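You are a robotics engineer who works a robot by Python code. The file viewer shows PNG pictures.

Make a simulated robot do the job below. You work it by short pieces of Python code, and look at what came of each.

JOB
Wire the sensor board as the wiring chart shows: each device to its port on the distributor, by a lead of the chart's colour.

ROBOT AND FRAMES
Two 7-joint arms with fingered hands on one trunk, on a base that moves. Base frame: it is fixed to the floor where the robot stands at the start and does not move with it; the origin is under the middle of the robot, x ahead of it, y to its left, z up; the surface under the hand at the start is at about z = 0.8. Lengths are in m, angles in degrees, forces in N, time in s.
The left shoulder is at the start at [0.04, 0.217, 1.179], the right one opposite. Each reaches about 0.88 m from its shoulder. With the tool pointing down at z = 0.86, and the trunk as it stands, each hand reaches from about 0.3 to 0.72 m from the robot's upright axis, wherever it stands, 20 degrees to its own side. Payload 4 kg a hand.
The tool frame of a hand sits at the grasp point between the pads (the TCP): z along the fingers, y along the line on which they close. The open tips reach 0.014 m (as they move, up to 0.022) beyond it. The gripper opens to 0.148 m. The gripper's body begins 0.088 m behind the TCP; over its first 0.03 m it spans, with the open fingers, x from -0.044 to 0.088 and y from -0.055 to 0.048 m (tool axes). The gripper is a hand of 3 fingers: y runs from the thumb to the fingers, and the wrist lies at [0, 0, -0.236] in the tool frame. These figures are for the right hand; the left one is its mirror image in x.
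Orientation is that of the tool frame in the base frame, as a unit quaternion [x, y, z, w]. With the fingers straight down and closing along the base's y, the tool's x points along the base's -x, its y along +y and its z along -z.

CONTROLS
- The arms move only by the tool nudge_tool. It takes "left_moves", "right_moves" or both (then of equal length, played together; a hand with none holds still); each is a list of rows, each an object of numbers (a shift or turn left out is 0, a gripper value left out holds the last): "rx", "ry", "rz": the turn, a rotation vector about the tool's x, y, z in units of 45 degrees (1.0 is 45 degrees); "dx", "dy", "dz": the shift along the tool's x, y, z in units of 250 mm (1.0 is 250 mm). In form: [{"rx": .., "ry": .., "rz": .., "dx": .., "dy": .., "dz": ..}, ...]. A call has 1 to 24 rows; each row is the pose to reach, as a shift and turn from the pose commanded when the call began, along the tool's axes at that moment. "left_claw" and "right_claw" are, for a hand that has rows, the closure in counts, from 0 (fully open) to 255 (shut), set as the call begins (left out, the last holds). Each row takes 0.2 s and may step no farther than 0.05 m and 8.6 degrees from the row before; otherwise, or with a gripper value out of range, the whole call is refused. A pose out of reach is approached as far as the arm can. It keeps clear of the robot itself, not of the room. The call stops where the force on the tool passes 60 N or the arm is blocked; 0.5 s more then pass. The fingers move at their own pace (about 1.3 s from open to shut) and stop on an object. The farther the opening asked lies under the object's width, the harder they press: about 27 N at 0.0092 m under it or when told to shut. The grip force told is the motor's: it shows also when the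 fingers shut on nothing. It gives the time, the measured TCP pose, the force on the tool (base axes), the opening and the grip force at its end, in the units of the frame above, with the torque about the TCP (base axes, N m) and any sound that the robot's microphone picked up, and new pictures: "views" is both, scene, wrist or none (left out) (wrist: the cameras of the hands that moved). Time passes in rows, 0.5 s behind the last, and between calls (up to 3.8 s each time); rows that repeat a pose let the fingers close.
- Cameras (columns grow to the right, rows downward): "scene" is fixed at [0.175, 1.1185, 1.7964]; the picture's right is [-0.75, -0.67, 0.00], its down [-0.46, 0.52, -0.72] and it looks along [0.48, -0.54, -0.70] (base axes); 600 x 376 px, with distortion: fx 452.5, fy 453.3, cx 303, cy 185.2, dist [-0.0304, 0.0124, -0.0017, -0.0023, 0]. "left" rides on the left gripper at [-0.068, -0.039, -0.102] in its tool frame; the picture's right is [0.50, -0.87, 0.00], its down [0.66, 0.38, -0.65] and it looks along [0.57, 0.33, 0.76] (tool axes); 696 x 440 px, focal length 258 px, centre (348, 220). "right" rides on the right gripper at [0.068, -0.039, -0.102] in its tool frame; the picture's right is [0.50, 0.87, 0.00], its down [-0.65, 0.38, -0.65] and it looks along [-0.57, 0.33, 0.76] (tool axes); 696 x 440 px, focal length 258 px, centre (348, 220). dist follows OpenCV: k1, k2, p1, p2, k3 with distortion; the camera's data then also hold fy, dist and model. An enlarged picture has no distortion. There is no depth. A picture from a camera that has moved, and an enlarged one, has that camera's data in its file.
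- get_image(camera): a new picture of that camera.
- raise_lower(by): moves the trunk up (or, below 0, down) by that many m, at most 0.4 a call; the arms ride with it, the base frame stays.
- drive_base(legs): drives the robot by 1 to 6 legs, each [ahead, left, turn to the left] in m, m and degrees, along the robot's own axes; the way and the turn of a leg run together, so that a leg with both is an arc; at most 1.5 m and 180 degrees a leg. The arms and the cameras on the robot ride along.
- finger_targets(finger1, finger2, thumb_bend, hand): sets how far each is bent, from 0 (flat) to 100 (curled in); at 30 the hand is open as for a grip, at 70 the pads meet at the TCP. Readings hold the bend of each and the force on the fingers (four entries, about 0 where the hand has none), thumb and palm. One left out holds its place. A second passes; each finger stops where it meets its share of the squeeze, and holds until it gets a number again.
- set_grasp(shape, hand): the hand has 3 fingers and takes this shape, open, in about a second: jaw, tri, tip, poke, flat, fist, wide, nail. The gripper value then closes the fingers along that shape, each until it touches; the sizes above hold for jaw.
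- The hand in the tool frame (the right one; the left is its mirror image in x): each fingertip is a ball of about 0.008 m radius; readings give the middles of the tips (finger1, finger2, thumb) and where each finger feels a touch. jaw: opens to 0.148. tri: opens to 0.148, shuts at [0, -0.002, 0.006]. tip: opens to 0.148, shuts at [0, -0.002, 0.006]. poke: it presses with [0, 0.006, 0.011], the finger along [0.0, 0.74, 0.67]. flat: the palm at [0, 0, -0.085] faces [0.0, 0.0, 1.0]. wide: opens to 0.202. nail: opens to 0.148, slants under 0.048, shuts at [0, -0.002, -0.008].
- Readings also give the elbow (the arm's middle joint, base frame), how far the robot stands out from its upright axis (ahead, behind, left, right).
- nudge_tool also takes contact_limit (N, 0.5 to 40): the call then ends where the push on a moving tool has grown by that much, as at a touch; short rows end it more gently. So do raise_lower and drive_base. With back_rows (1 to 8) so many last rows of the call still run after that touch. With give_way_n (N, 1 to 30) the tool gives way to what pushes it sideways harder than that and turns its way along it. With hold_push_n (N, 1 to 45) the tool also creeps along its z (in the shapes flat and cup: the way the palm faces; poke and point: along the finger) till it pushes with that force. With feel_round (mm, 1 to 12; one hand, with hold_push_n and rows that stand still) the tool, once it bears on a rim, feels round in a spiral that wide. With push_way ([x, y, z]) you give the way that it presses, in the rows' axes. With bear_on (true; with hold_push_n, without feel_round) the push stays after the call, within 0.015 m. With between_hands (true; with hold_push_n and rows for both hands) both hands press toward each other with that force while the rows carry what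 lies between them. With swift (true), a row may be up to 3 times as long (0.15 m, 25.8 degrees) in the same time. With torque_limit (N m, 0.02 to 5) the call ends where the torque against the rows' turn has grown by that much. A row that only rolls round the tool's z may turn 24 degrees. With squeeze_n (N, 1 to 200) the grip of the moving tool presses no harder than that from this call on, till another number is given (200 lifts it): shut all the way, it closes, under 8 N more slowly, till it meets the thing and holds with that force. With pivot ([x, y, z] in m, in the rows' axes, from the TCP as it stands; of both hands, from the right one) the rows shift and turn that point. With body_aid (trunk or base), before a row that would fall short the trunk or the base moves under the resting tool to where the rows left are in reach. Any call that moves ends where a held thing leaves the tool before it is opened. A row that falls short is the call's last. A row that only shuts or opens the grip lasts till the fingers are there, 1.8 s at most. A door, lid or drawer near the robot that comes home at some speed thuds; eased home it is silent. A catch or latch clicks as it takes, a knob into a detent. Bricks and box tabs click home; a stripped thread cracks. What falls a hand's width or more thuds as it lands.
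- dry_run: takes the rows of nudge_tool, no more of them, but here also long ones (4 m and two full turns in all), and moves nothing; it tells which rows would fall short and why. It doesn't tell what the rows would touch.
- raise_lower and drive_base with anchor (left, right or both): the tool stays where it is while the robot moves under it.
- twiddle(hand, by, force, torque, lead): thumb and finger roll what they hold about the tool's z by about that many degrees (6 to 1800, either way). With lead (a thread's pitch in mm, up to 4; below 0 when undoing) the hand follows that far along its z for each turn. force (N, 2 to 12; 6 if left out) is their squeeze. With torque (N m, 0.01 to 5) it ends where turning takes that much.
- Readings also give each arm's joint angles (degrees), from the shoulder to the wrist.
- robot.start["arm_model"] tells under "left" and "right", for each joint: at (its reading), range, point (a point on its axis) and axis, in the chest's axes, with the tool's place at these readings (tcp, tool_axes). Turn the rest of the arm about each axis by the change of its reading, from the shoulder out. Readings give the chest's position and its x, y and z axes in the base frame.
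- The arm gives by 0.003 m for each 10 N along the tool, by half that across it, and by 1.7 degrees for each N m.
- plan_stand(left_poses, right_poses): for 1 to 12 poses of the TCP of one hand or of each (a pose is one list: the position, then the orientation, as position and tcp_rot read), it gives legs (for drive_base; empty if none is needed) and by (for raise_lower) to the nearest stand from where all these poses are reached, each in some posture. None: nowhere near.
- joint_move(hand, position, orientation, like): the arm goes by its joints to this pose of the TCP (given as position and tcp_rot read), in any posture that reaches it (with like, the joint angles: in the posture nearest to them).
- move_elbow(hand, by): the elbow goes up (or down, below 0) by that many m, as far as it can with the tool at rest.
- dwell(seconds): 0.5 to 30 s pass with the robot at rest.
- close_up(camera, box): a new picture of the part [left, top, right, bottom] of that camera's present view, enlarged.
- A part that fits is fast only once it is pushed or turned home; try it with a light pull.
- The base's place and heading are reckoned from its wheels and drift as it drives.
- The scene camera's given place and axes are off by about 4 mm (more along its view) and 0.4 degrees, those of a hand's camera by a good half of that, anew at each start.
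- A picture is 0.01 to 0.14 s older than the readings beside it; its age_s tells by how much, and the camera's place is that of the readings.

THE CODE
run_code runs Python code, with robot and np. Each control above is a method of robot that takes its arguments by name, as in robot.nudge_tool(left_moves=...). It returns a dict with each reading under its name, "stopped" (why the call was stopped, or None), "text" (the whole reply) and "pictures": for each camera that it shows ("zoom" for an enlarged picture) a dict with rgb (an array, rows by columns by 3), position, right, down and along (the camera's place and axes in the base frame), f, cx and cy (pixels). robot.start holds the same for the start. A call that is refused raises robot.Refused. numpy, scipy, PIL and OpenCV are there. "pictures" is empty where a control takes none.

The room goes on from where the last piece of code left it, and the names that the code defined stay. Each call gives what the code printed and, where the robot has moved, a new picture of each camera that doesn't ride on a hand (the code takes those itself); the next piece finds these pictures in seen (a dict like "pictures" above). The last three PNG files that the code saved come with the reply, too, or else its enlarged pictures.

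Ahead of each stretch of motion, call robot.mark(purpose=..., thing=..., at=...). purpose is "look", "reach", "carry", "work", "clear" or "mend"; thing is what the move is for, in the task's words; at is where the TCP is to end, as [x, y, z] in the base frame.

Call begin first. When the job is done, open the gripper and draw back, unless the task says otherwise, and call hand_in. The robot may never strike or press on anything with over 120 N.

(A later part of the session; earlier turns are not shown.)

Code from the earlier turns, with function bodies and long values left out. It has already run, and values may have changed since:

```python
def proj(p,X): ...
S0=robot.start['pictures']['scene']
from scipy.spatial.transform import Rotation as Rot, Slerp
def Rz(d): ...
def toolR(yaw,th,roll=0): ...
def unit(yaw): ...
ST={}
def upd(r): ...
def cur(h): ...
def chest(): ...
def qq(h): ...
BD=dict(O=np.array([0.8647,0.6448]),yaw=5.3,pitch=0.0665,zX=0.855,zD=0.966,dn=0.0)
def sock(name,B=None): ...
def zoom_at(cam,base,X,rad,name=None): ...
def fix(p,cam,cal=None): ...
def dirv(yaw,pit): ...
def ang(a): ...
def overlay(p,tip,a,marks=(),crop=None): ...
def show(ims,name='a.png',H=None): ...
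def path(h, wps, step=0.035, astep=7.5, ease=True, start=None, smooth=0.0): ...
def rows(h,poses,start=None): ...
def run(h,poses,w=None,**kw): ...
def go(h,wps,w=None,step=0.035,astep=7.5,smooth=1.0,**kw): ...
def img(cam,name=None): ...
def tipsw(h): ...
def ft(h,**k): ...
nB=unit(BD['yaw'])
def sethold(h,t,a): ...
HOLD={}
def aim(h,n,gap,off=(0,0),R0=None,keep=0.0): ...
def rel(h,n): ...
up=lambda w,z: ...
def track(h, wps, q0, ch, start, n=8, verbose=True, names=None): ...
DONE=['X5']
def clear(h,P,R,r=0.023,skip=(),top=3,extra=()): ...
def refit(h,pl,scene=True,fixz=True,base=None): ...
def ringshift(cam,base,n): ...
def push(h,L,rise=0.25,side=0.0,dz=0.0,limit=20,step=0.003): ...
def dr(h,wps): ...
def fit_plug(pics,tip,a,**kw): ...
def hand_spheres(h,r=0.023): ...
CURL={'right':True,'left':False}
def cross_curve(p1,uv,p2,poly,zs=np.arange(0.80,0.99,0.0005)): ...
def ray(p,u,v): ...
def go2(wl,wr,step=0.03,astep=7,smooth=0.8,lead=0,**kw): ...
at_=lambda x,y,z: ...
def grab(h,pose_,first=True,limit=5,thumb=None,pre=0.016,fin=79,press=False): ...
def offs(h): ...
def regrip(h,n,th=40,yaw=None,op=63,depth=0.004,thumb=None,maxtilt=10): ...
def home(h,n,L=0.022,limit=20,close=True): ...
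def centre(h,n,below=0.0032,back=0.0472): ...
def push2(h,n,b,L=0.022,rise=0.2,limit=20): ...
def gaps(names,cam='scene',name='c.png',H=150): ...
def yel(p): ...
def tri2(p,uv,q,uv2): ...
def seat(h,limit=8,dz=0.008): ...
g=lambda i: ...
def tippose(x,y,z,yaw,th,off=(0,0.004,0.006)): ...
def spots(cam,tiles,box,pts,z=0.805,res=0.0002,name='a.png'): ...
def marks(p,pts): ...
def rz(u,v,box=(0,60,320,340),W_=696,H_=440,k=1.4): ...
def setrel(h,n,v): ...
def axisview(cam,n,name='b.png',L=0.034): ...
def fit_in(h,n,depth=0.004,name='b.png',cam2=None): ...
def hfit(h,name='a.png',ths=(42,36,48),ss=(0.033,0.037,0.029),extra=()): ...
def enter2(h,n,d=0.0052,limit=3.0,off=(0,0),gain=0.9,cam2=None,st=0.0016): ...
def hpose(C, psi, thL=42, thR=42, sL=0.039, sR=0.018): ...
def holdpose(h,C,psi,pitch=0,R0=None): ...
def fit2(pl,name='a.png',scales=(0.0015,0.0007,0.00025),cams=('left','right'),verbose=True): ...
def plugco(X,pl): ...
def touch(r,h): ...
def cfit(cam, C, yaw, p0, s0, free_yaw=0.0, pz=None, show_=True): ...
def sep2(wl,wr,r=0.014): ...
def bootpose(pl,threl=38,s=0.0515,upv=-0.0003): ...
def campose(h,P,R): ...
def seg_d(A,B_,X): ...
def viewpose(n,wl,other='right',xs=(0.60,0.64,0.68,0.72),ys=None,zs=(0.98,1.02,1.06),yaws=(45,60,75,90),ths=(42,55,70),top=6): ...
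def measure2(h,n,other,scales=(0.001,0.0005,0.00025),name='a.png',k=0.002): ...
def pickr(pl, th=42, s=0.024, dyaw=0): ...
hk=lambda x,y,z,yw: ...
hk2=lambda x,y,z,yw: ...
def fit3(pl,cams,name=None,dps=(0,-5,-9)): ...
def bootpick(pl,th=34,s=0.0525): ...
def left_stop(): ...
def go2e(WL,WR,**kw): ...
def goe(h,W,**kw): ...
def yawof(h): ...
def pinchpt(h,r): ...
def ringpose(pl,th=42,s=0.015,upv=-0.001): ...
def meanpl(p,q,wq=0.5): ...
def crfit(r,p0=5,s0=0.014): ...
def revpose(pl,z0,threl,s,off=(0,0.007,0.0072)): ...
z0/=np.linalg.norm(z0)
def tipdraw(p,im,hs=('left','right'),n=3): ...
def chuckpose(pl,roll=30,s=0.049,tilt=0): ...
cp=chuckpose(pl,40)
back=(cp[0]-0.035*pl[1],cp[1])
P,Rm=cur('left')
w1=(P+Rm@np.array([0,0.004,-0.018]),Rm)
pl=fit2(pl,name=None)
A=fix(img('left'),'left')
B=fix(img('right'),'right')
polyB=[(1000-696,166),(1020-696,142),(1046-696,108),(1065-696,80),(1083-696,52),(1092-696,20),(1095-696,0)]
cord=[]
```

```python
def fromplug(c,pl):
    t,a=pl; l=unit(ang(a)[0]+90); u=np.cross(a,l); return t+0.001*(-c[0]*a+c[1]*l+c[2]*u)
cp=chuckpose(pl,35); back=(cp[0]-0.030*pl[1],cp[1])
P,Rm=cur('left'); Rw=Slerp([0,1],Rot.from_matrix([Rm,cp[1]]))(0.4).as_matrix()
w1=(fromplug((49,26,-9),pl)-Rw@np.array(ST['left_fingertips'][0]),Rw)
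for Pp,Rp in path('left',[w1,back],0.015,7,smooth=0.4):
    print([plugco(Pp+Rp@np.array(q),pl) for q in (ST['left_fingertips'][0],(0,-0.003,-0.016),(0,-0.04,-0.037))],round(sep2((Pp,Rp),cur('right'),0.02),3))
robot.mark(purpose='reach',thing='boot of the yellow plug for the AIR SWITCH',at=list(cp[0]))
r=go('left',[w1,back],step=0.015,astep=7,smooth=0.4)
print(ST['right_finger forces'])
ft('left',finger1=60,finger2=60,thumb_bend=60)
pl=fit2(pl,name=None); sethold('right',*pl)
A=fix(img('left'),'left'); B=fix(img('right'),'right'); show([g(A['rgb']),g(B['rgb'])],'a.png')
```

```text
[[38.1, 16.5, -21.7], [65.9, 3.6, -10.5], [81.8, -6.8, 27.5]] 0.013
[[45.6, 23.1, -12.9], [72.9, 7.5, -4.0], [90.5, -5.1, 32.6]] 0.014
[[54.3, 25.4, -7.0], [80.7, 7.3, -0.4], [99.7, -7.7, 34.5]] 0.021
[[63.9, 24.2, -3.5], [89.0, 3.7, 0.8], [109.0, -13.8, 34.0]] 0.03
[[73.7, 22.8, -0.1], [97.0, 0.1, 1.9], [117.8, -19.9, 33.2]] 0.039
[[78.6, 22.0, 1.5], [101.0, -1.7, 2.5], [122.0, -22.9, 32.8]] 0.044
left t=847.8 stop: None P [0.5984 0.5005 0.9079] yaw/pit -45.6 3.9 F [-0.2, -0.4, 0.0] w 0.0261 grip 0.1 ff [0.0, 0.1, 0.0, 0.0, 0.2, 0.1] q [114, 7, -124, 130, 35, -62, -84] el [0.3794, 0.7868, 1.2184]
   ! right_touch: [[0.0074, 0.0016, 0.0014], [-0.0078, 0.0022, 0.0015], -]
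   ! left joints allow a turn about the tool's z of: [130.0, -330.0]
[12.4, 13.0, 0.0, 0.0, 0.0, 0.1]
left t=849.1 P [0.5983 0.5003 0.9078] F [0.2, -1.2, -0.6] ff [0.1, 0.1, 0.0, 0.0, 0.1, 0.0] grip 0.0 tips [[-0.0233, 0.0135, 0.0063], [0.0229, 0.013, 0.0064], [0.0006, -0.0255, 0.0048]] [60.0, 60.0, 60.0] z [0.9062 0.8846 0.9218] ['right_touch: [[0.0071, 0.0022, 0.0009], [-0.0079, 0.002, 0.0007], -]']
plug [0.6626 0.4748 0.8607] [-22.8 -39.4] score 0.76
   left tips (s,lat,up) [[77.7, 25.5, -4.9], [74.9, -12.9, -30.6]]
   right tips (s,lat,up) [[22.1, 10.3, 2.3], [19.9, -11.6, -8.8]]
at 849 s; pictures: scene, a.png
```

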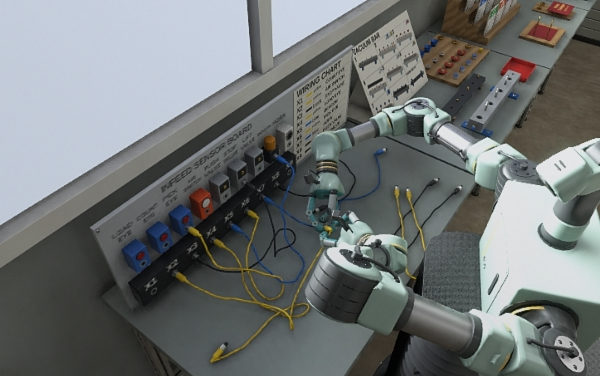

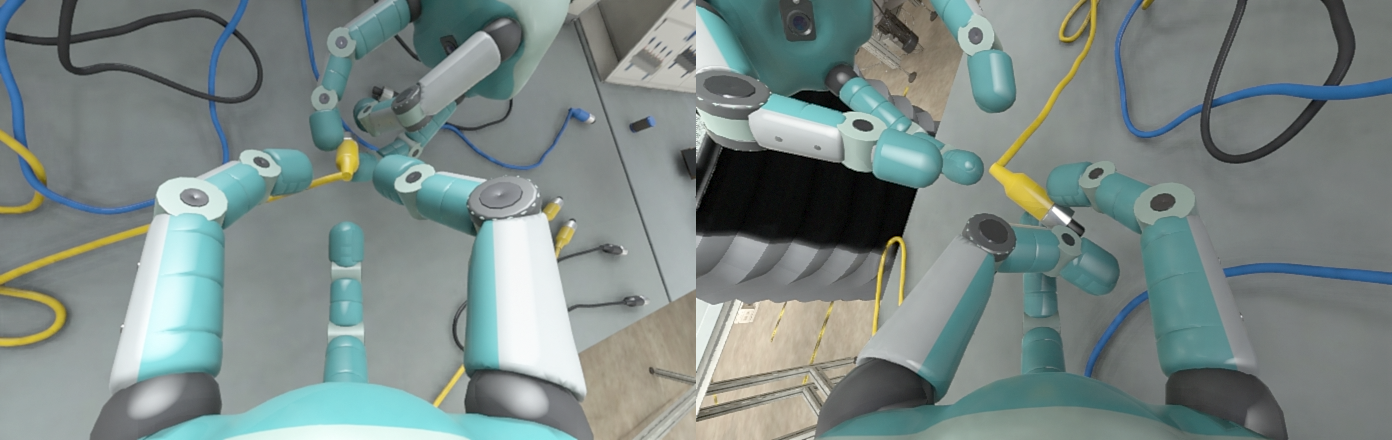

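```python
CURL['left']=False
pl=(np.array([0.6636,0.4748,0.8609]),dirv(-22,-36)); sethold('right',*pl)
cp=chuckpose(pl,35,s=0.048)
print('sep',sep2(cp,cur('right'),0.026),[plugco(cur('right')[0]+cur('right')[1]@np.array(q),pl) for q in ((0,-0.003,-0.016),(0,-0.04,-0.037))])
r=go('left',[cp],step=0.012,astep=5)
print([plugco(X,pl) for X in tipsw('left')])
pics=[fix(zoom_at(c,fix(img(c),c),pl[0]-0.04*pl[1],0.045),c) for c in ('left','right')]
show([tipdraw(p,overlay(p,*pl),hs=('left',)) for p in pics],'a.png')
```

```text
sep 0.00013625373176297945 [[21.1, -8.3, 14.4], [48.6, -23.4, 43.2]]
left t=850.4 stop: None P [0.6235 0.4911 0.8957] yaw/pit -45.9 3.3 F [0.1, -0.6, -0.7] w 0.0312 grip 0.1 ff [0.0, 0.1, 0.1, 0.1, 0.0, 0.0] q [112, 4, -125, 124, 34, -57, -86] el [0.3892, 0.7755, 1.209]
   ! right_touch: [[0.0066, 0.0014, 0.0017], [-0.0087, 0.0021, 0.0012], -]
   ! left joints allow a turn about the tool's z of: [130.0, -330.0]
[[49.2, 26.9, 5.0], [49.0, -11.3, -21.0], [49.8, -14.8, 24.4]]
at 850 s; pictures: scene, a.png
```

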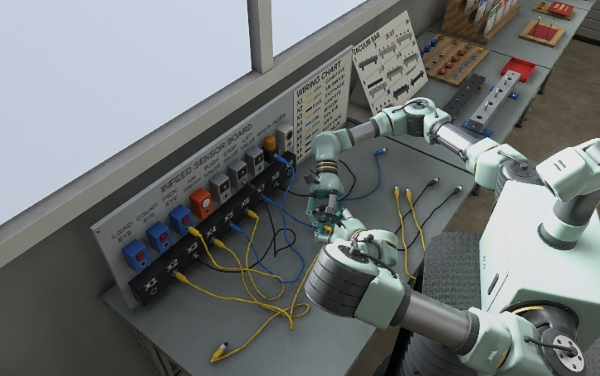

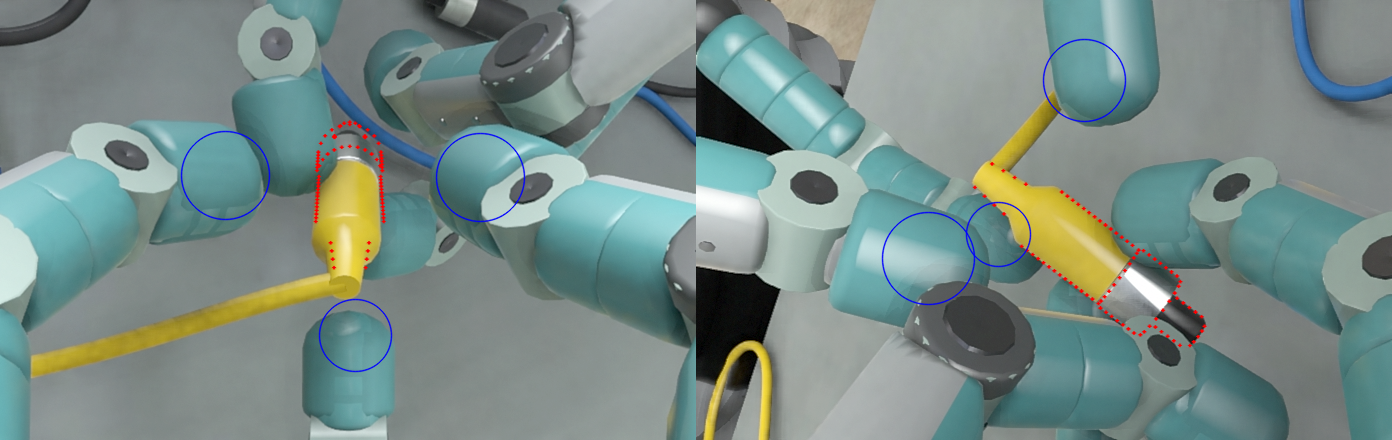

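```python
pl2=fit2(pl,name=None)
c=tipsw('left').mean(0); print('centre',plugco(c,pl2),plugco(c,pl))
def meanpl_(a,b):
    v=a[1]+b[1]; return (a[0]+b[0])/2,v/np.linalg.norm(v)
pl=meanpl_(pl,pl2)
P,Rm=cur('left'); tgt=pl[0]-0.047*pl[1]; print(np.round((tgt-c)*1000,1))
r=run('left',[(P+(tgt-c)*0.6,Rm),(P+tgt-c,Rm)])
print('centre',plugco(tipsw('left').mean(0),pl))
pics=[fix(zoom_at(c,fix(img(c),c),pl[0]-0.04*pl[1],0.045),c) for c in ('left','right')]
show([tipdraw(p,overlay(p,*pl),hs=('left',)) for p in pics],'a.png')
```

```text
plug [0.6616 0.4752 0.8584] [-22.3 -38.2] score 0.89
   left tips (s,lat,up) [[49.4, 27.1, 6.2], [48.0, -11.2, -19.6]]
   right tips (s,lat,up) [[22.5, 10.5, 5.3], [20.7, -11.4, -6.0]]
centre [49.3, 0.4, 4.1] [49.3, 0.3, 2.8]
[-0.4 -0.2 -4.1]
left t=851.1 stop: None P [0.6218 0.4914 0.8908] yaw/pit -45.9 2.8 F [0.0, 0.7, 0.6] w 0.0312 grip 0.0 ff [0.0, 0.0, 0.0, 0.0, 0.0, 0.0] q [112, 4, -125, 124, 34, -57, -86] el [0.3902, 0.7744, 1.2049]
   ! right_touch: [[0.0063, 0.0024, 0.0007], [-0.008, 0.0022, 0.0016], -]
   ! left joints allow a turn about the tool's z of: [130.0, -330.0]
centre [47.7, 0.0, -1.5]
at 851 s; pictures: scene, a.png
```

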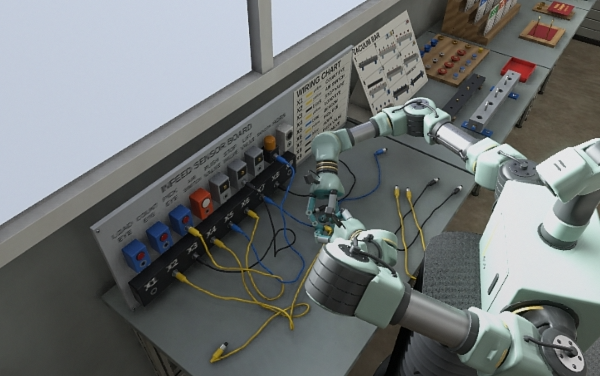

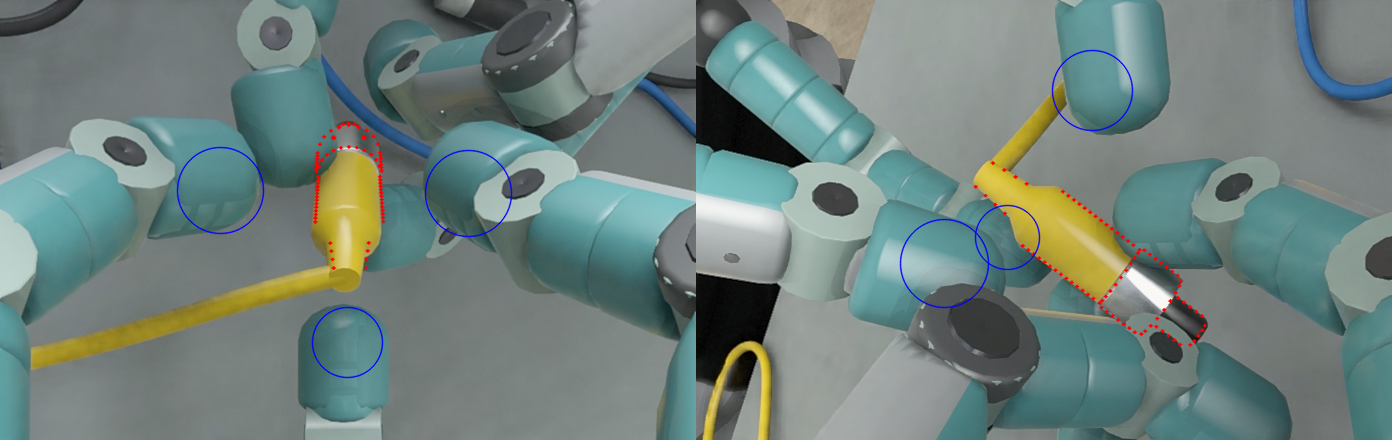

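```python
def st(h,r): print(h,'ff',ST[h+'_finger forces'],'grip',ST[h+'_grasp_force'],'F',ST[h+'_force'],'tips',ST[h+'_fingertips'],ST[h+'_bend'],[l for l in r['text'].split('\n') if '_touch' in l],ST['stopped'])
r=upd(robot.nudge_tool(left_moves=[{}],left_claw=255,squeeze_n=12)); st('left',r); print(ST['right_finger forces'],ST['clock'])
pics=[fix(zoom_at(c,fix(img(c),c),pl[0]-0.04*pl[1],0.045),c) for c in ('left','right')]
show([tipdraw(p,overlay(p,*pl),hs=('left',)) for p in pics],'a.png')
```

```text
left ff [8.2, 8.9, 0.0, 0.0, 8.3, 0.0] grip 12.4 F [-2.6, 1.5, 0.3] tips [[-0.0079, 0.0046, 0.0048], [0.0071, 0.0044, 0.0056], [0.0004, -0.0099, 0.0054]] [70.0, 70.0, 67.0] ['left_touch: [[-0.0065, 0.0043, 0.0134], [0.0068, 0.0021, 0.0125], [-0.0003, -0.0061, 0.0068]]', 'right_touch: [[0.0065, 0.0032, 0.0009], [-0.0078, 0.0028, 0.0011], -]'] None
[13.1, 13.2, 0.0, 0.0, 0.1, 0.1] 853.0
at 853 s; pictures: scene, a.png
```

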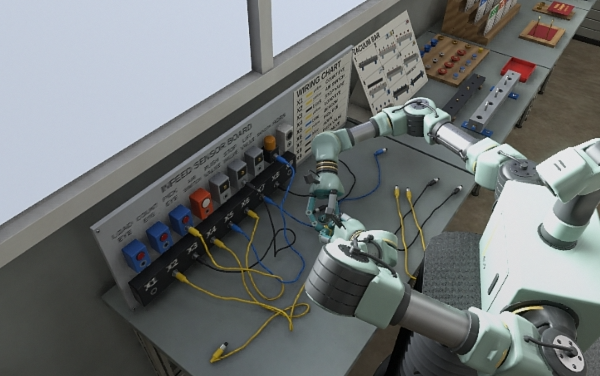

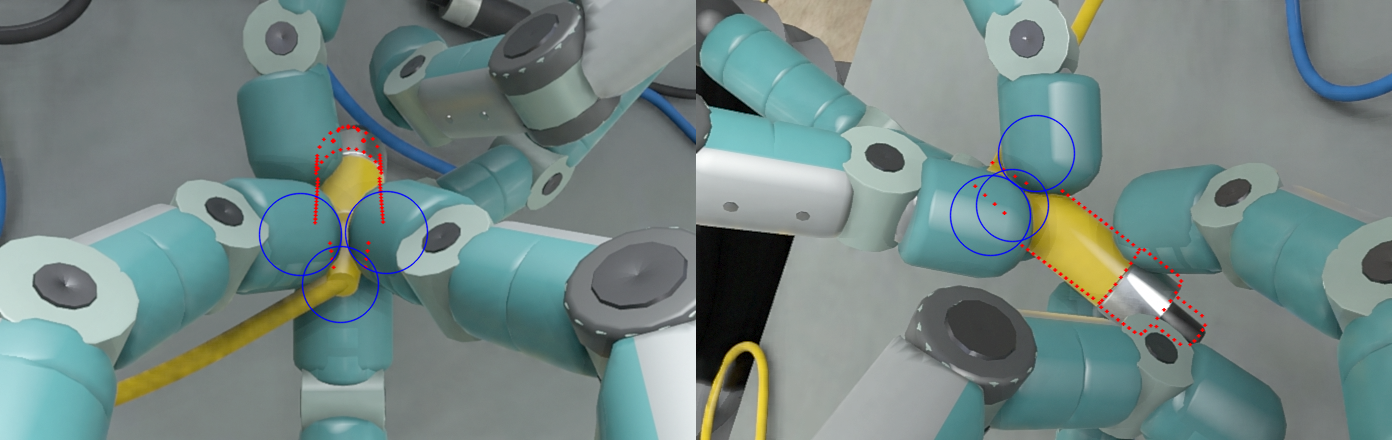

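```python
robot.mark(purpose='clear',thing='yellow plug for the AIR SWITCH',at=list(cur('right')[0]))
r=ft('right',finger1=61,finger2=61); st('left',r)
pl2=fit2(pl); sethold('left',*pl2); print(HOLD['left'])
```

```text
right t=854.0 P [0.644  0.4823 0.8751] F [0.8, -0.2, 0.4] ff [0.0, 0.0, 0.0, 0.0, 0.0, 0.0] grip 0.0 tips [[0.0224, 0.0122, 0.0057], [-0.0221, 0.0121, 0.0054], [-0.0005, 0.0269, -0.0328]] [61.0, 61.0, 97.0] z [0.8712 0.8546 0.8692] ['left_touch: [[-0.0072, 0.0023, 0.0126], [0.0064, 0.0023, 0.0127], [0.0001, -0.0082, 0.0099]]']
left ff [7.5, 7.9, 0.1, 0.1, 10.1, 0.0] grip 12.6 F [-0.2, -0.3, 0.1] tips [[-0.0068, 0.0042, 0.005], [0.0071, 0.0044, 0.0056], [0.0001, -0.0092, 0.0045]] [70.0, 70.0, 68.0] ['left_touch: [[-0.0072, 0.0023, 0.0126], [0.0064, 0.0023, 0.0127], [0.0001, -0.0082, 0.0099]]'] None
plug [0.6557 0.4745 0.8539] [-31.5 -59.2] score 0.84
   left tips (s,lat,up) [[46.3, 6.2, -12.8], [41.6, -5.6, -18.5]]
   right tips (s,lat,up) [[20.0, 26.0, 0.1], [7.7, -15.1, -11.7]]
(array([0.0071, 0.0032, 0.0514]), array([0.2964, 0.2739, 0.9149]))
at 854 s; pictures: scene, a.png
```

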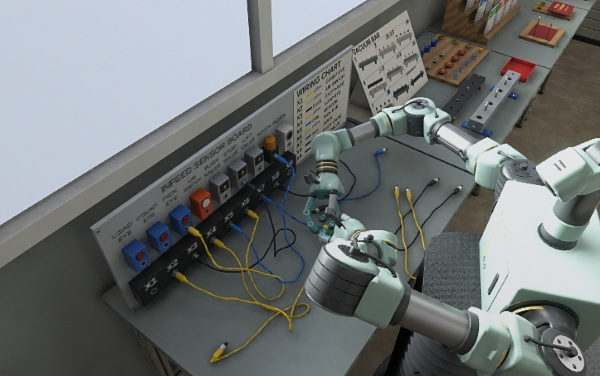

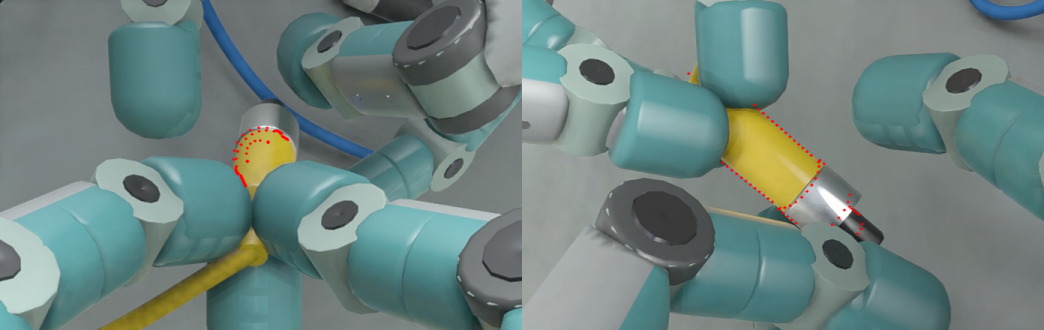

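```python
def chfit(h,cams,n=None,name='a.png',init=None,s0=0.050,verbose=True):
    P,Rm=cur(h); C=tipsw(h).mean(0); a0=Rm[:,2] if init is None else init; pics=[]
    for c in cams:
        base=fix(img(c) if c!='scene' else S0,c); p=fix(zoom_at(c,base,C+a0*0.028,0.036),c)
        if n: d=ringshift(c,base,n); p['position']=p['position']+d; print(c,'shift',np.round(d*1000,1),end=' ')
        p['smax']=0.043; pics.append(p)
    def pr(t,b):
        d=C-t; s=-d@b; d=d+s*b; return 0.02*(d@d)/0.0012**2+0.01*((s-s0)/0.003)**2
    res=[]
    for dx,dy in ((0,0),(7,0),(-7,0),(0,7),(0,-7)):
        a1=a0+Rm@np.radians([dx,dy,0]); a1/=np.linalg.norm(a1)
        for ds in (0,0.003):
            o=fit_plug(pics,C+(s0+ds)*a1,a1,flat=False,prior=pr,scales=(0.0012,0.0006,0.00025)); res.append(o)
    res.sort(key=lambda o:-o[2]); t,a,s=res[0]; sethold(h,t,a)
    print('plug',np.round(t,4),np.round(ang(a),1),'scores',np.round([o[2] for o in res[:4]],2),'C at',plugco(C,(t,a)),'tilt in tool',np.round(np.degrees(np.arcsin(HOLD[h][1][:2])),1))
    if n: print('   rel',rel(h,n))
    if name: show([overlay(p,t,a,[sock(n)] if n else []) for p in pics],name,H=330)
    return t,a
pl=chfit('left',('left','right'))
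```

```text
plug [0.665  0.4718 0.8597] [-25.  -32.8] scores [0.8 0.8 0.8 0.8] C at [50.9, 0.5, -0.5] tilt in tool [ 0.1 -4.3]
at 854 s; pictures: a.png
```

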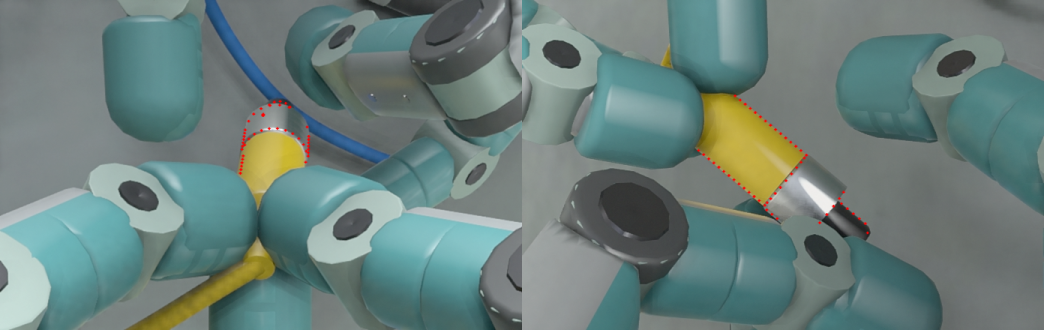

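```python
R0=toolR(BD['yaw'],90)@Rz(25)
wl=aim('left','D4',0.012,R0=R0); print(wl[0],clear('left',*wl,r=0.01),clear('left',*aim('left','D4',-0.01,R0=R0),r=0.01))
wm=(np.array([0.68,0.60,0.955]),Slerp([0,1],Rot.from_matrix([cur('left')[1],wl[1]]))(0.7).as_matrix())
wl0=(wl[0]-0.035*nB,wl[1])
dr('left',[wm,wl0,wl,aim('left','D4',-0.012,R0=R0)])
track('left',[wm,wl0,wl],qq('left'),chest(),cur('left'))
o=viewpose('D4',aim('left','D4',0.005,R0=R0),xs=(0.64,0.68,0.72,0.75),ys=(0.58,0.54,0.50,0.46),zs=(0.94,0.98,1.02),yaws=(45,60,75,90),ths=(30,42,55,70),top=10)
```

```text
[0.78   0.6969 0.9698] ['f10-plugD3 38', 'th0-dev4 48', 'f20-dev4 49'] ['th0-dev4 26', 'f11-plugD3 27', 'f20-dev4 27']
every row is in reach
   0 [101, 16, -120, 122, 25, -84, -70] err 0.000 margin 20 el [0.37 0.84 1.14]
   1 [97, 19, -119, 106, 12, -78, -64] err 0.000 margin 24 el [0.36 0.86 1.12]
   2 [97, 16, -120, 97, 11, -71, -65] err 0.000 margin 27 el [0.37 0.84 1.12]
0.224 0.75 0.58 0.94 45 30 0.045 49 [69. 45.] [-0.08 -0.18  0.08]
0.24 0.75 0.58 0.98 45 30 0.046 44 [154.  56.] [-0.08 -0.18  0.12]
0.247 0.75 0.58 0.94 45 42 0.05 52 [138.  52.] [-0.09 -0.19  0.07]
0.258 0.75 0.54 0.94 45 30 0.085 51 [43. 67.] [-0.08 -0.22  0.08]
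0.261 0.75 0.58 0.98 45 42 0.046 43 [206.  67.] [-0.09 -0.19  0.11]
0.262 0.75 0.58 1.02 45 30 0.056 53 [210.  64.] [-0.08 -0.18  0.16]
0.262 0.75 0.58 1.02 60 42 0.059 47 [270.  27.] [-0.07 -0.18  0.15]
0.267 0.75 0.58 1.02 75 70 0.059 40 [385.  35.] [-0.07 -0.21  0.12]
0.268 0.75 0.58 0.94 60 70 0.055 47 [269.  28.] [-0.1  -0.22  0.04]
0.271 0.75 0.58 0.94 45 55 0.053 52 [198.  64.] [-0.11 -0.2   0.06]
at 854 s; pictures: scene
```

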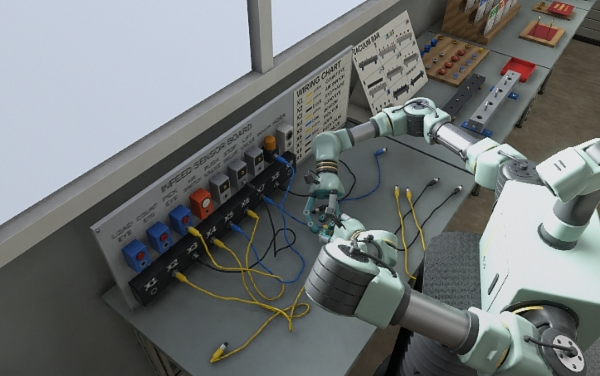

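```python
P,Rm=cur('right'); w1=(P-0.035*z0+0.01*pl[1],Rm); wv=(np.array([0.715,0.54,1.0]),toolR(55,46))
c=campose('right',*wv); print(proj(c,sock('D4')),proj(c,sock('D4')-0.045*nB),clear('right',*wv))
dr('right',[w1,wv])
go2([wm,wl0,wl],[w1,wv],lead=-3,test=True)
```

```text
[225.3088   1.0386] [231.056   63.1876] ['f10-plugD6 82', 'f12-plugD8 100', 'th1-plugD6 102']
every row is in reach
rows 16 hands apart 0.012 [('f10-plugD3', 30), ('th0-dev4', 47), ('f21-bench', 63), ('th0-plugD3', 85)] [('wrist2-dev9', 36), ('f21-bench', 57), ('palm-plugD8', 60), ('cam-plugD8', 71)]
at 854 s; pictures: scene
```

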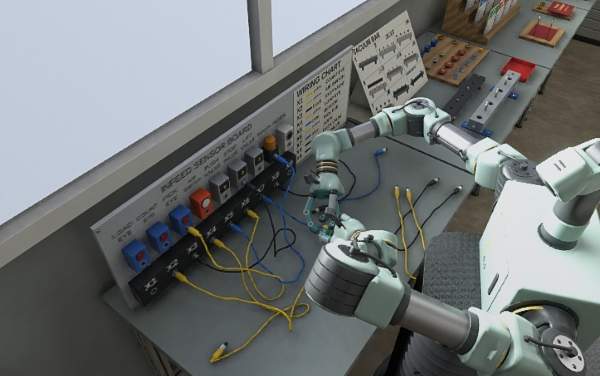

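```python
wv=(np.array([0.715,0.545,0.99]),toolR(50,60))
c=campose('right',*wv); print(proj(c,sock('D4')),proj(c,sock('D4')-0.045*nB),clear('right',*wv))
def plugsep(h,WL,WR,lead=0,step=0.03,astep=7,smooth=0.8):
    pl_=path('left',WL,step,astep,smooth=smooth); pr=path('right',WR,step,astep,smooth=smooth)
    if lead>0: pr=[cur('right')]*lead+pr
    if lead<0: pl_=[cur('left')]*(-lead)+pl_
    n=max(len(pl_),len(pr)); pl_+=[pl_[-1]]*(n-len(pl_)); pr+=[pr[-1]]*(n-len(pr)); o='right' if h=='left' else 'left'; out=[]
    for a,b in zip(*( (pl_,pr) if h=='left' else (pr,pl_))):
        t=a[0]+a[1]@HOLD[h][0]; v=a[1]@HOLD[h][1]
        out.append(min(np.linalg.norm(t-s*v-b[0]-b[1]@c)-r-0.007 for s in (0.004,0.015,0.03,0.04) for _,c,r in hand_spheres(o,0.026)))
    return np.round(1000*np.array(out)).astype(int).tolist()
print(plugsep('left',[wm,wl0,wl],[w1,wv],-2))
if dr('right',[w1,wv]):
    robot.mark(purpose='carry',thing='yellow plug to the AIR SWITCH',at=list(wl[0]))
    r=go2([wm,wl0,wl],[w1,wv],lead=-2); st('left',r)
    pl=chfit('left',('left','right'),n='D4',init=cur('left')[1]@HOLD['left'][1])
```

```text
[269.4808  45.8099] [267.7651  94.9282] ['f10-plugD6 79', 'th1-plugD6 101', 'f12-plugD8 103']
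[6, 12, 16, 15, 31, 54, 79, 101, 122, 143, 162, 175, 176, 170, 160, 155]
every row is in reach
rows 16 hands apart 0.012 [('f10-plugD3', 30), ('th0-dev4', 47), ('f21-bench', 63), ('th0-plugD3', 85)] [('wrist2-dev9', 36), ('f21-bench', 57), ('palm-plugD8', 60), ('cam-plugD8', 68)]
left t=858.4 stop: None P [0.7796 0.6965 0.9704] yaw/pit -15.3 36.4 F [-0.3, -0.2, -0.1] w 0.0074 grip 12.0 ff [8.1, 7.6, 0.1, 0.0, 9.4, 0.1] q [97, 16, -119, 98, 11, -72, -65] el [0.3667, 0.8453, 1.116]
right t=858.4 stop: None P [0.7156 0.5445 0.9912] yaw/pit 49.7 15.0 F [0.5, 0.4, -0.8] w 0.0313 grip 0.1 ff [0.0, 0.0, 0.0, 0.0, 0.0, 0.0] q [86, 50, -80, 130, -162, 78, 44] el [0.6311, 0.1143, 1.0782]
   ! left_touch: [[-0.0072, 0.0029, 0.0125], [0.0057, 0.0019, 0.0134], [0.0005, -0.0085, 0.0102]]
   ! left joints allow a turn about the tool's z of: [140.0, -270.0]
   ! right joints allow a turn about the tool's z of: [140.0, -250.0]
left ff [8.1, 7.6, 0.1, 0.0, 9.4, 0.1] grip 12.0 F [-0.3, -0.2, -0.1] tips [[-0.0068, 0.0042, 0.005], [0.0071, 0.0044, 0.0056], [0.0001, -0.0092, 0.0045]] [70.0, 70.0, 68.0] ['left_touch: [[-0.0072, 0.0029, 0.0125], [0.0057, 0.0019, 0.0134], [0.0005, -0.0085, 0.0102]]'] None
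left shift [-0.3 -0.5 -0.5] right shift [0.  0.  0.1] plug [0.8329 0.7004 0.9732] [4.2 3.3] scores [0.88 0.88 0.88 0.88] C at [48.5, 0.0, -0.2] tilt in tool [-0.8 -7.4]
   rel [-15.   -0.6   3.   -0.7   3.3]
at 858 s; pictures: scene, a.png
```

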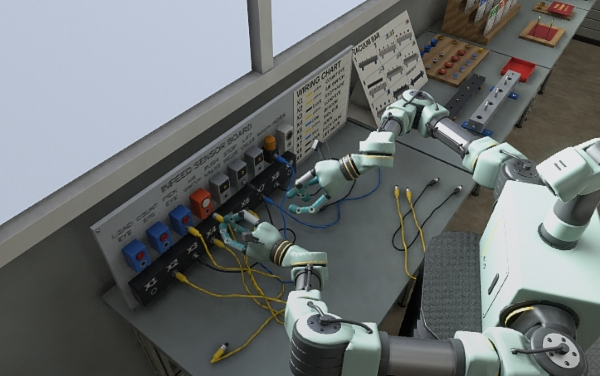

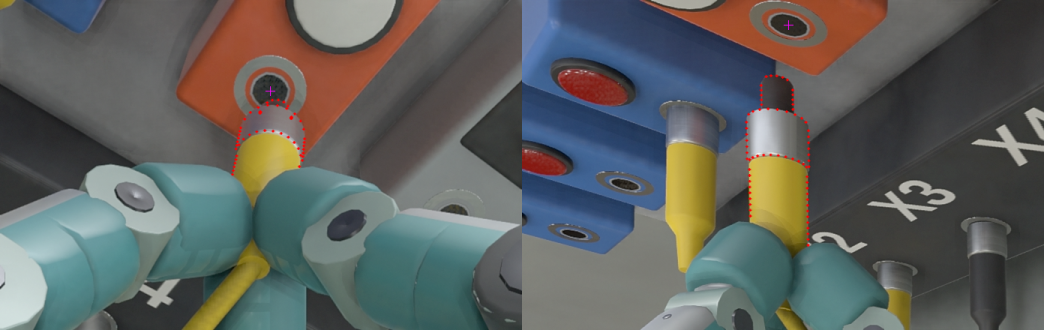

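```python
robot.mark(purpose='work',thing='yellow plug into the AIR SWITCH',at=list(aim('left','D4',-0.010)[0]))
r=go('left',[aim('left','D4',0.0035,keep=0.5)],step=0.007,astep=4)
pl=chfit('left',('left','right'),n='D4',init=cur('left')[1]@HOLD['left'][1],s0=0.049)
```

```text
left t=859.3 stop: None P [0.7921 0.6959 0.97  ] yaw/pit -13.9 34.2 F [-0.3, 0.0, -0.2] w 0.0074 grip 11.4 ff [8.1, 7.8, 0.0, 0.0, 9.4, 0.0] q [98, 14, -119, 95, 14, -69, -67] el [0.3731, 0.837, 1.1236]
   ! left_touch: [[-0.0068, 0.0022, 0.0128], [0.0059, 0.002, 0.0133], [0.0004, -0.0076, 0.0101]]
   ! left joints allow a turn about the tool's z of: [130.0, -260.0]
ring not found 0.44 [ 0.0007 -0.008  -0.011 ]
left shift [0. 0. 0.] right shift [-0.  0.  0.] plug [0.8451 0.7015 0.9705] [5.  0.5] scores [0.89 0.89 0.89 0.89] C at [48.3, -0.9, -0.5] tilt in tool [-0.8 -7. ]
   rel [-2.7 -0.5  0.3  0.2  0.5]
at 859 s; pictures: scene, a.png
```

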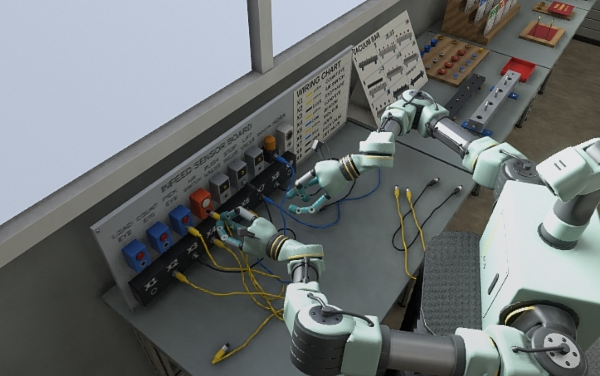

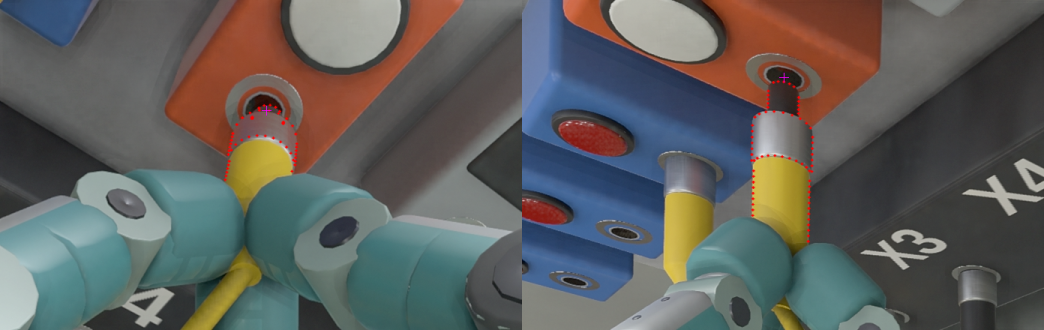

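```python
CAM2='right'
r=enter2('left','D4',d=0.0045,limit=3.5,off=(0.0002,0),st=0.0022); st('left',r)
t,a=fit_in('left','D4')
```

```text
left t=861.1 stop: stopped in row 4 (left hand): the force on the tool changed by as much as was asked; the commanded pose now lies on the row's line, as far along as the tool got P [0.7977 0.6973 0.9679] yaw/pit -13.7 34.2 F [-1.3, -0.3, -0.1] w 0.0074 grip 11.8 ff [8.6, 7.3, 0.1, 0.0, 10.1, 0.1] q [98, 14, -119, 94, 14, -68, -67] el [0.376, 0.8355, 1.1236]
   ! left_touch: [[-0.0074, 0.0023, 0.0132], [0.0061, 0.0021, 0.0124], [0.0002, -0.0081, 0.0102]]
   ! left joints allow a turn about the tool's z of: [130.0, -260.0]
   ! stopped in row 4 (left hand): the force on the tool changed by as much as was asked; the commanded pose now lies on the row's line, as far along as the tool got
   rel [ 2.9  0.5 -1.7  0.3  0.6] F [-1.3 -0.2 -0.1] [[-0.0068, 0.0042, 0.005], [0.0071, 0.0044, 0.0056]]
left ff [8.6, 7.3, 0.1, 0.0, 10.1, 0.1] grip 11.8 F [-1.3, -0.3, -0.1] tips [[-0.0068, 0.0042, 0.005], [0.0071, 0.0044, 0.0056], [0.0001, -0.0092, 0.0045]] [70.0, 70.0, 68.0] ['left_touch: [[-0.0074, 0.0023, 0.0132], [0.0061, 0.0021, 0.0124], [0.0002, -0.0081, 0.0102]]'] stopped in row 4 (left hand): the force on the tool changed by as much as was asked; the commanded pose now lies on the row's line, as far along as the tool got
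D4 nose [ 2.4 -0.2  0.6] yaw,pitch [1.6 1.6] boot [-47.5  -1.6  -0.8] score 0.86
at 861 s; pictures: scene, a.png, b.png
```

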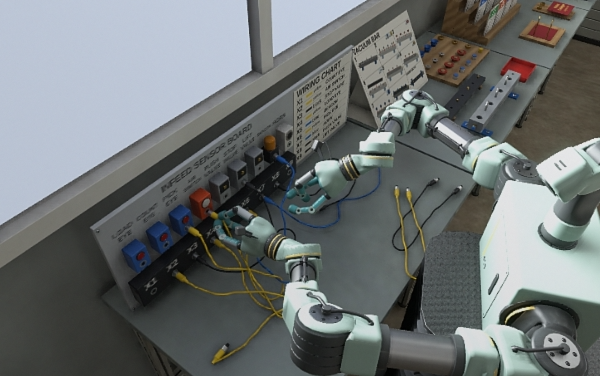

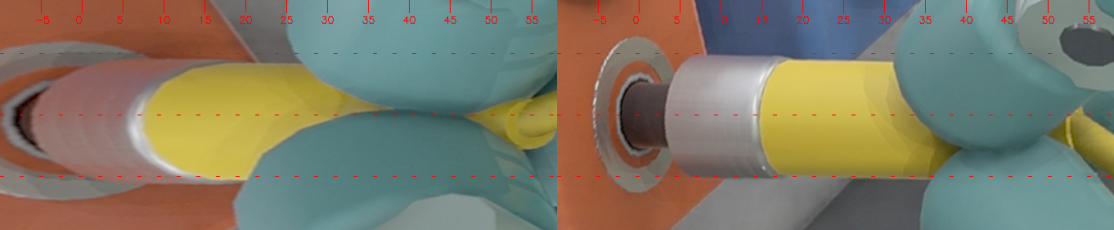

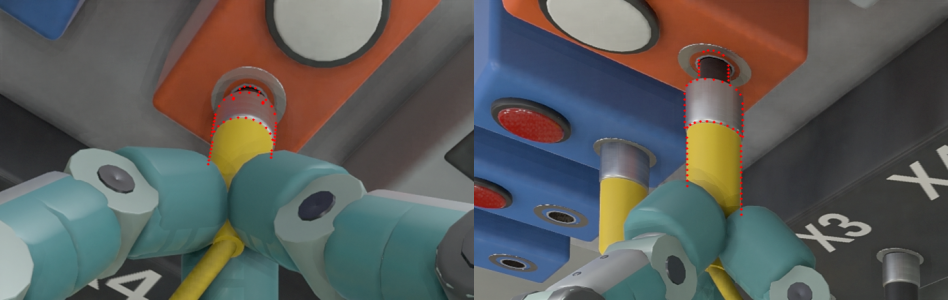

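```python
r=push('left',0.019,rise=0.0,side=0.001,dz=0.0008,limit=18); st('left',r)
show([axisview('left','D4',None),axisview('right','D4',None)],'a.png',H=230)
```

```text
left t=863.3 stop: stopped in row 7 (left hand): the force on the tool changed by as much as was asked; the commanded pose now lies on the row's line, as far along as the tool got P [0.8064 0.6982 0.9709] yaw/pit -13.8 34.0 F [-6.2, -0.5, 0.6] w 0.0077 grip 12.2 ff [10.6, 10.0, 0.0, 0.0, 14.4, 0.0] q [98, 13, -119, 91, 14, -65, -68] el [0.3792, 0.8275, 1.1202]
   ! left_touch: [[-0.0062, 0.002, 0.0136], [0.0057, 0.0017, 0.0133], [-0.0001, -0.0078, 0.0096]]
   ! left joints allow a turn about the tool's z of: [130.0, -260.0]
   ! heard: snap
   ! stopped in row 7 (left hand): the force on the tool changed by as much as was asked; the commanded pose now lies on the row's line, as far along as the tool got
   F(n,t,z) [-6.2  0.   0.6] [[-0.0068, 0.0042, 0.005], [0.0071, 0.0044, 0.0056]]
left ff [10.6, 10.0, 0.0, 0.0, 14.4, 0.0] grip 12.2 F [-6.2, -0.5, 0.6] tips [[-0.0068, 0.0042, 0.005], [0.0071, 0.0044, 0.0056], [0.0001, -0.0084, 0.004]] [70.0, 70.0, 68.0] ['left_touch: [[-0.0062, 0.002, 0.0136], [0.0057, 0.0017, 0.0133], [-0.0001, -0.0078, 0.0096]]'] stopped in row 7 (left hand): the force on the tool changed by as much as was asked; the commanded pose now lies on the row's line, as far along as the tool got
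at 863 s; pictures: scene, a.png
```

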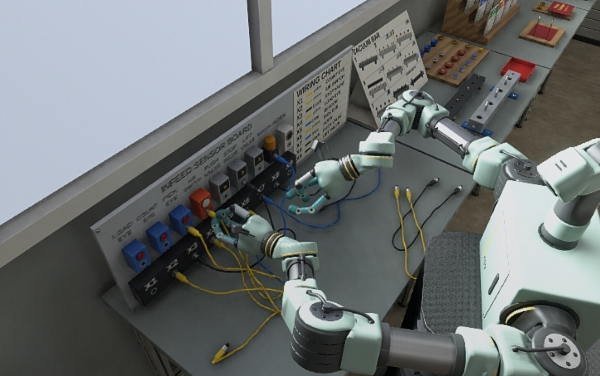

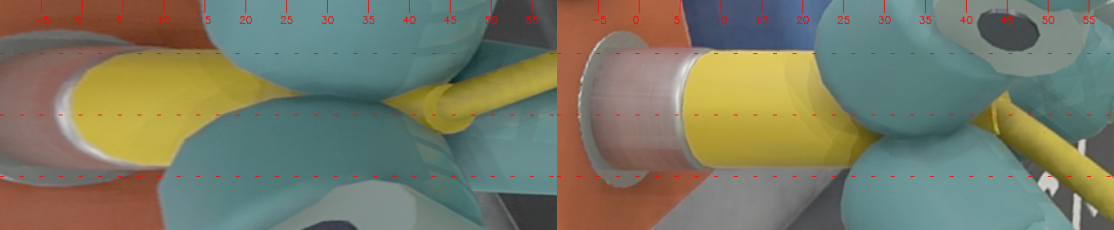

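```python
DONE.append('D4')
N2=(np.array([0.744,0.414,0.8074]),unit(77))
def pickv(pl,th=10,s=0.026,rev=False,dyaw=0):
    R=toolR(ang(pl[1])[0]+(180 if rev else 0)+dyaw,th); c=pl[0]-s*pl[1]; c=np.array([c[0],c[1],0.8084])
    return c-R@np.array([0,0.008,0.006]),R
for rev in (False,True):
    gp=pickv(N2,10,rev=rev); ho=(np.array([0.675,0.487,0.935]),toolR(-15+(180 if rev else 0),5))
    print(rev,gp[0],clear('right',*gp)); 
    W=[up(gp,0.05),gp,up(gp,0.05),ho]
    track('right',W,qq('right'),chest(),cur('right')); dr('right',W)
```

```text
False [0.7397 0.3953 0.8157] ['f11-bench 20', 'f21-bench 20', 'th0-bench 21']
   0 [109, 51, -116, 100, -102, 80, -27] err 0.000 margin 14 el [0.62 0.1  1.15]
   1 [103, 50, -116, 99, -104, 74, -24] err 0.000 margin 31 el [0.63 0.11 1.13]
   2 [109, 51, -116, 100, -102, 80, -27] err 0.000 margin 31 el [0.62 0.1  1.15]
   3 [113, 32, -108, 100, -108, 100, 76] err 0.000 margin 32 el [0.63 0.22 1.2 ]
every row is in reach
True [0.7366 0.382  0.8157] ['f11-bench 20', 'f21-bench 20', 'th0-bench 21']
   0 [107, 40, -116, 90, -110, 103, 144] err 0.017 margin 0 el [0.64 0.17 1.16]
   1 [101, 40, -116, 90, -112, 98, 147] err 0.000 margin 25 el [0.64 0.18 1.13]
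   2 [107, 40, -116, 90, -110, 103, 144] err 0.000 margin 25 el [0.64 0.17 1.16]
   3 [76, 29, -51, 95, -164, 164, 172] err 0.218 margin 0 el [0.64 0.24 1.02]
right hand would fall short: row 1 (row 1: joint 5 at its end (1 is at the shoulder); short by 0.199 m and 149.0 degrees; another posture of the arm reaches the last pose; with body_aid the robot looks for a place from which the rows are in reach)
at 863 s; pictures: scene
```

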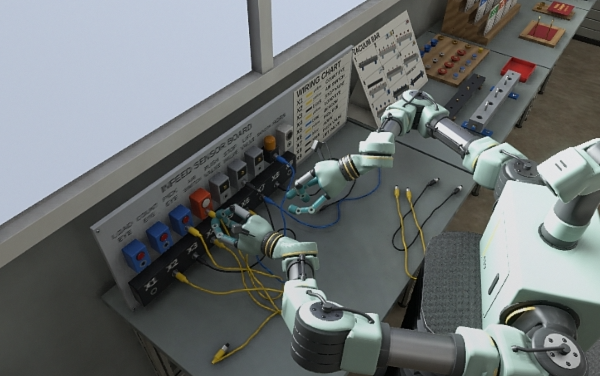

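```python
HO=(np.array([0.70,0.48,0.93]),dirv(-15,-5))
cp=chuckpose(HO,-20); wait=(cp[0]-0.05*HO[1],cp[1])
robot.mark(purpose='clear',thing='yellow plug in the AIR SWITCH',at=list(wait[0]))
P,Rm=cur('left')
r=upd(robot.nudge_tool(left_moves=rows('left',[(P-0.002*nB,Rm),(P-0.003*nB,Rm),(P-0.012*nB,Rm),(P-0.03*nB+[0,0,0.004],Rm)]),left_claw=190)); st('left',r)
gp=pickv(N2,10); P,Rm=cur('left')
WL=[(P-0.04*nB+[0,0,0.01],Rm),wait]; WR=[(np.array([0.715,0.45,0.93]),toolR(65,30)),up(gp,0.04)]
dr('left',WL); dr('right',WR); go2(WL,WR,test=True)
gaps(['D4'],'right','a.png',H=200)
```

```text
left ff [0.0, 0.0, 0.0, 0.0, 0.1, 0.0] grip 0.0 F [-0.1, 0.0, 0.3] tips [[-0.0228, 0.0125, 0.0058], [0.0226, 0.0139, 0.006], [-0.0001, -0.027, 0.0058]] [60.0, 60.0, 60.0] [] None
every row is in reach
every row is in reach
rows 11 hands apart 0.089 [('f20-plugD4', 26), ('th0-plugD4', 28), ('f10-plugD4', 50), ('f12-bench', 94)] [('cam-plugD8', 12), ('cam-dev9', 38), ('cam-dev8', 53), ('f10-plugD6', 82)]
at 865 s; pictures: scene, a.png
```

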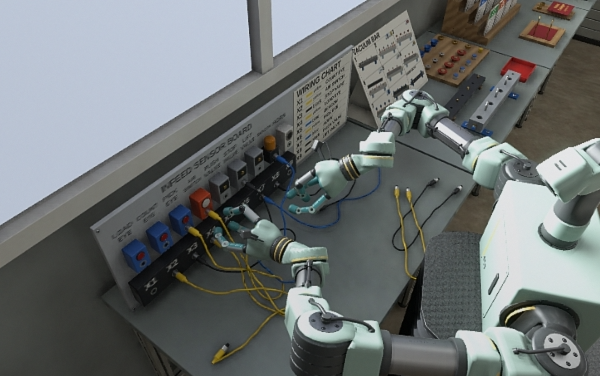

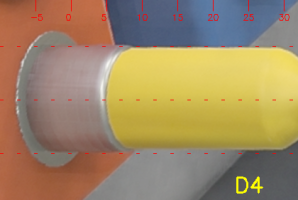

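```python
gp=pickv(N2,18)
WR=[(np.array([0.712,0.44,0.92]),toolR(68,35)),up(gp,0.035)]
go2(WL,WR,test=True)
robot.mark(purpose='reach',thing='black plug for the PUSH VALVE',at=list(gp[0]))
r=go2(WL,WR)
```

```text
rows 11 hands apart 0.091 [('f20-plugD4', 26), ('th0-plugD4', 28), ('f10-plugD4', 50), ('f12-bench', 94)] [('cam-plugD8', 29), ('cam-dev9', 42), ('f10-plugD6', 84), ('f11-plugD8', 86)]
rows 11 hands apart 0.091 [('f20-plugD4', 26), ('th0-plugD4', 28), ('f10-plugD4', 50), ('f12-bench', 94)] [('cam-plugD8', 29), ('cam-dev9', 42), ('f10-plugD6', 84), ('f11-plugD8', 86)]
left t=867.4 stop: None P [0.5982 0.5055 0.9392] yaw/pit 2.8 36.6 F [-0.1, 0.0, 0.0] w 0.0364 grip 0.1 ff [0.1, 0.0, 0.0, 0.1, 0.0, 0.1] q [75, 17, -104, 135, 9, -93, -41] el [0.351, 0.8386, 0.9883]
right t=867.4 stop: None P [0.7398 0.3944 0.8517] yaw/pit 77.1 -26.8 F [0.3, -0.1, -0.5] w 0.0315 grip 0.1 ff [0.1, 0.0, 0.0, 0.0, 0.0, 0.1] q [91, 59, -93, 105, -113, 83, -28] el [0.6086, 0.0649, 1.0897]
   ! left joints allow a turn about the tool's z of: [200.0, -160.0]
   ! right joints allow a turn about the tool's z of: [230.0, -140.0]
at 867 s; pictures: scene
```

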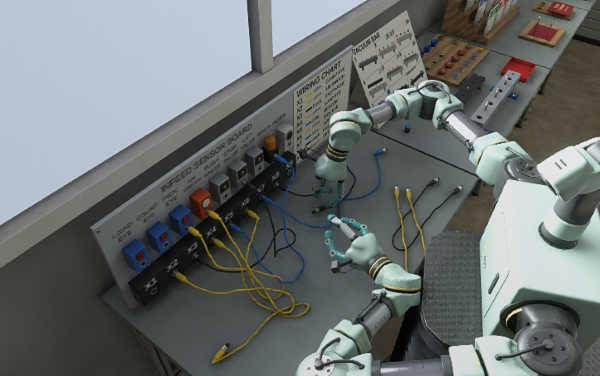

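```python
N2,ims=refit('right',N2); B=fix(img('right'),'right')
gp=pickv(N2,18); tp=[gp[0]+gp[1]@np.array(q) for q in ST['right_fingertips'][:2]]; print(tp)
show([ims[0],marks(B,tp)],'a.png',H=400)
```

```text
plug [0.7467 0.4154 0.8074] yaw 71.0 score 0.82 moved [2.7 1.4 0. ]
[array([0.7569, 0.3802, 0.8082]), array([0.7166, 0.3941, 0.8078])]
at 867 s; pictures: a.png
```

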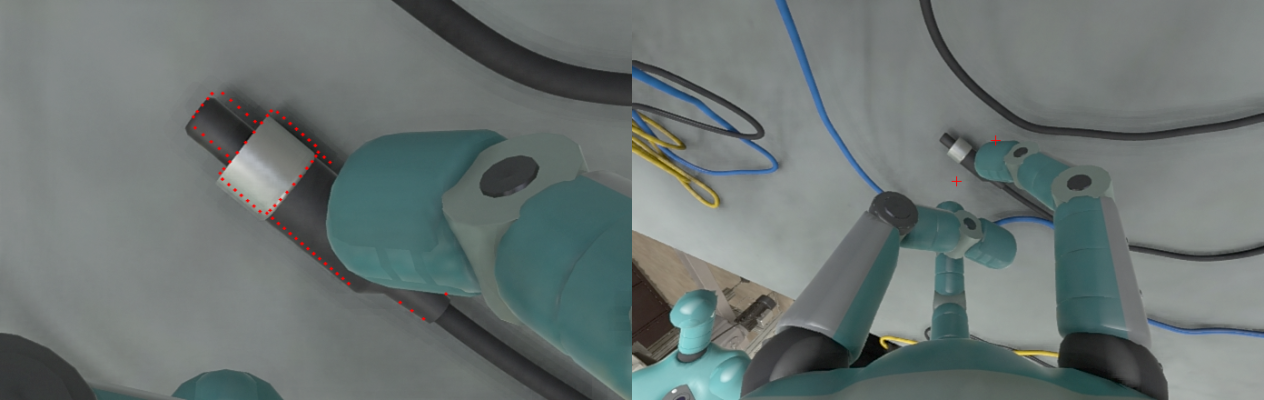

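```python
pl,ims=fit3(N2,('right','scene'),dps=(0,-4))
show(ims,'a.png',H=330)
```

```text
plug [0.7458 0.4159 0.8088] [72.5  0.6] score 0.89 z at s=10,36,51 [8.6 8.4 8.2]
at 867 s; pictures: a.png
```

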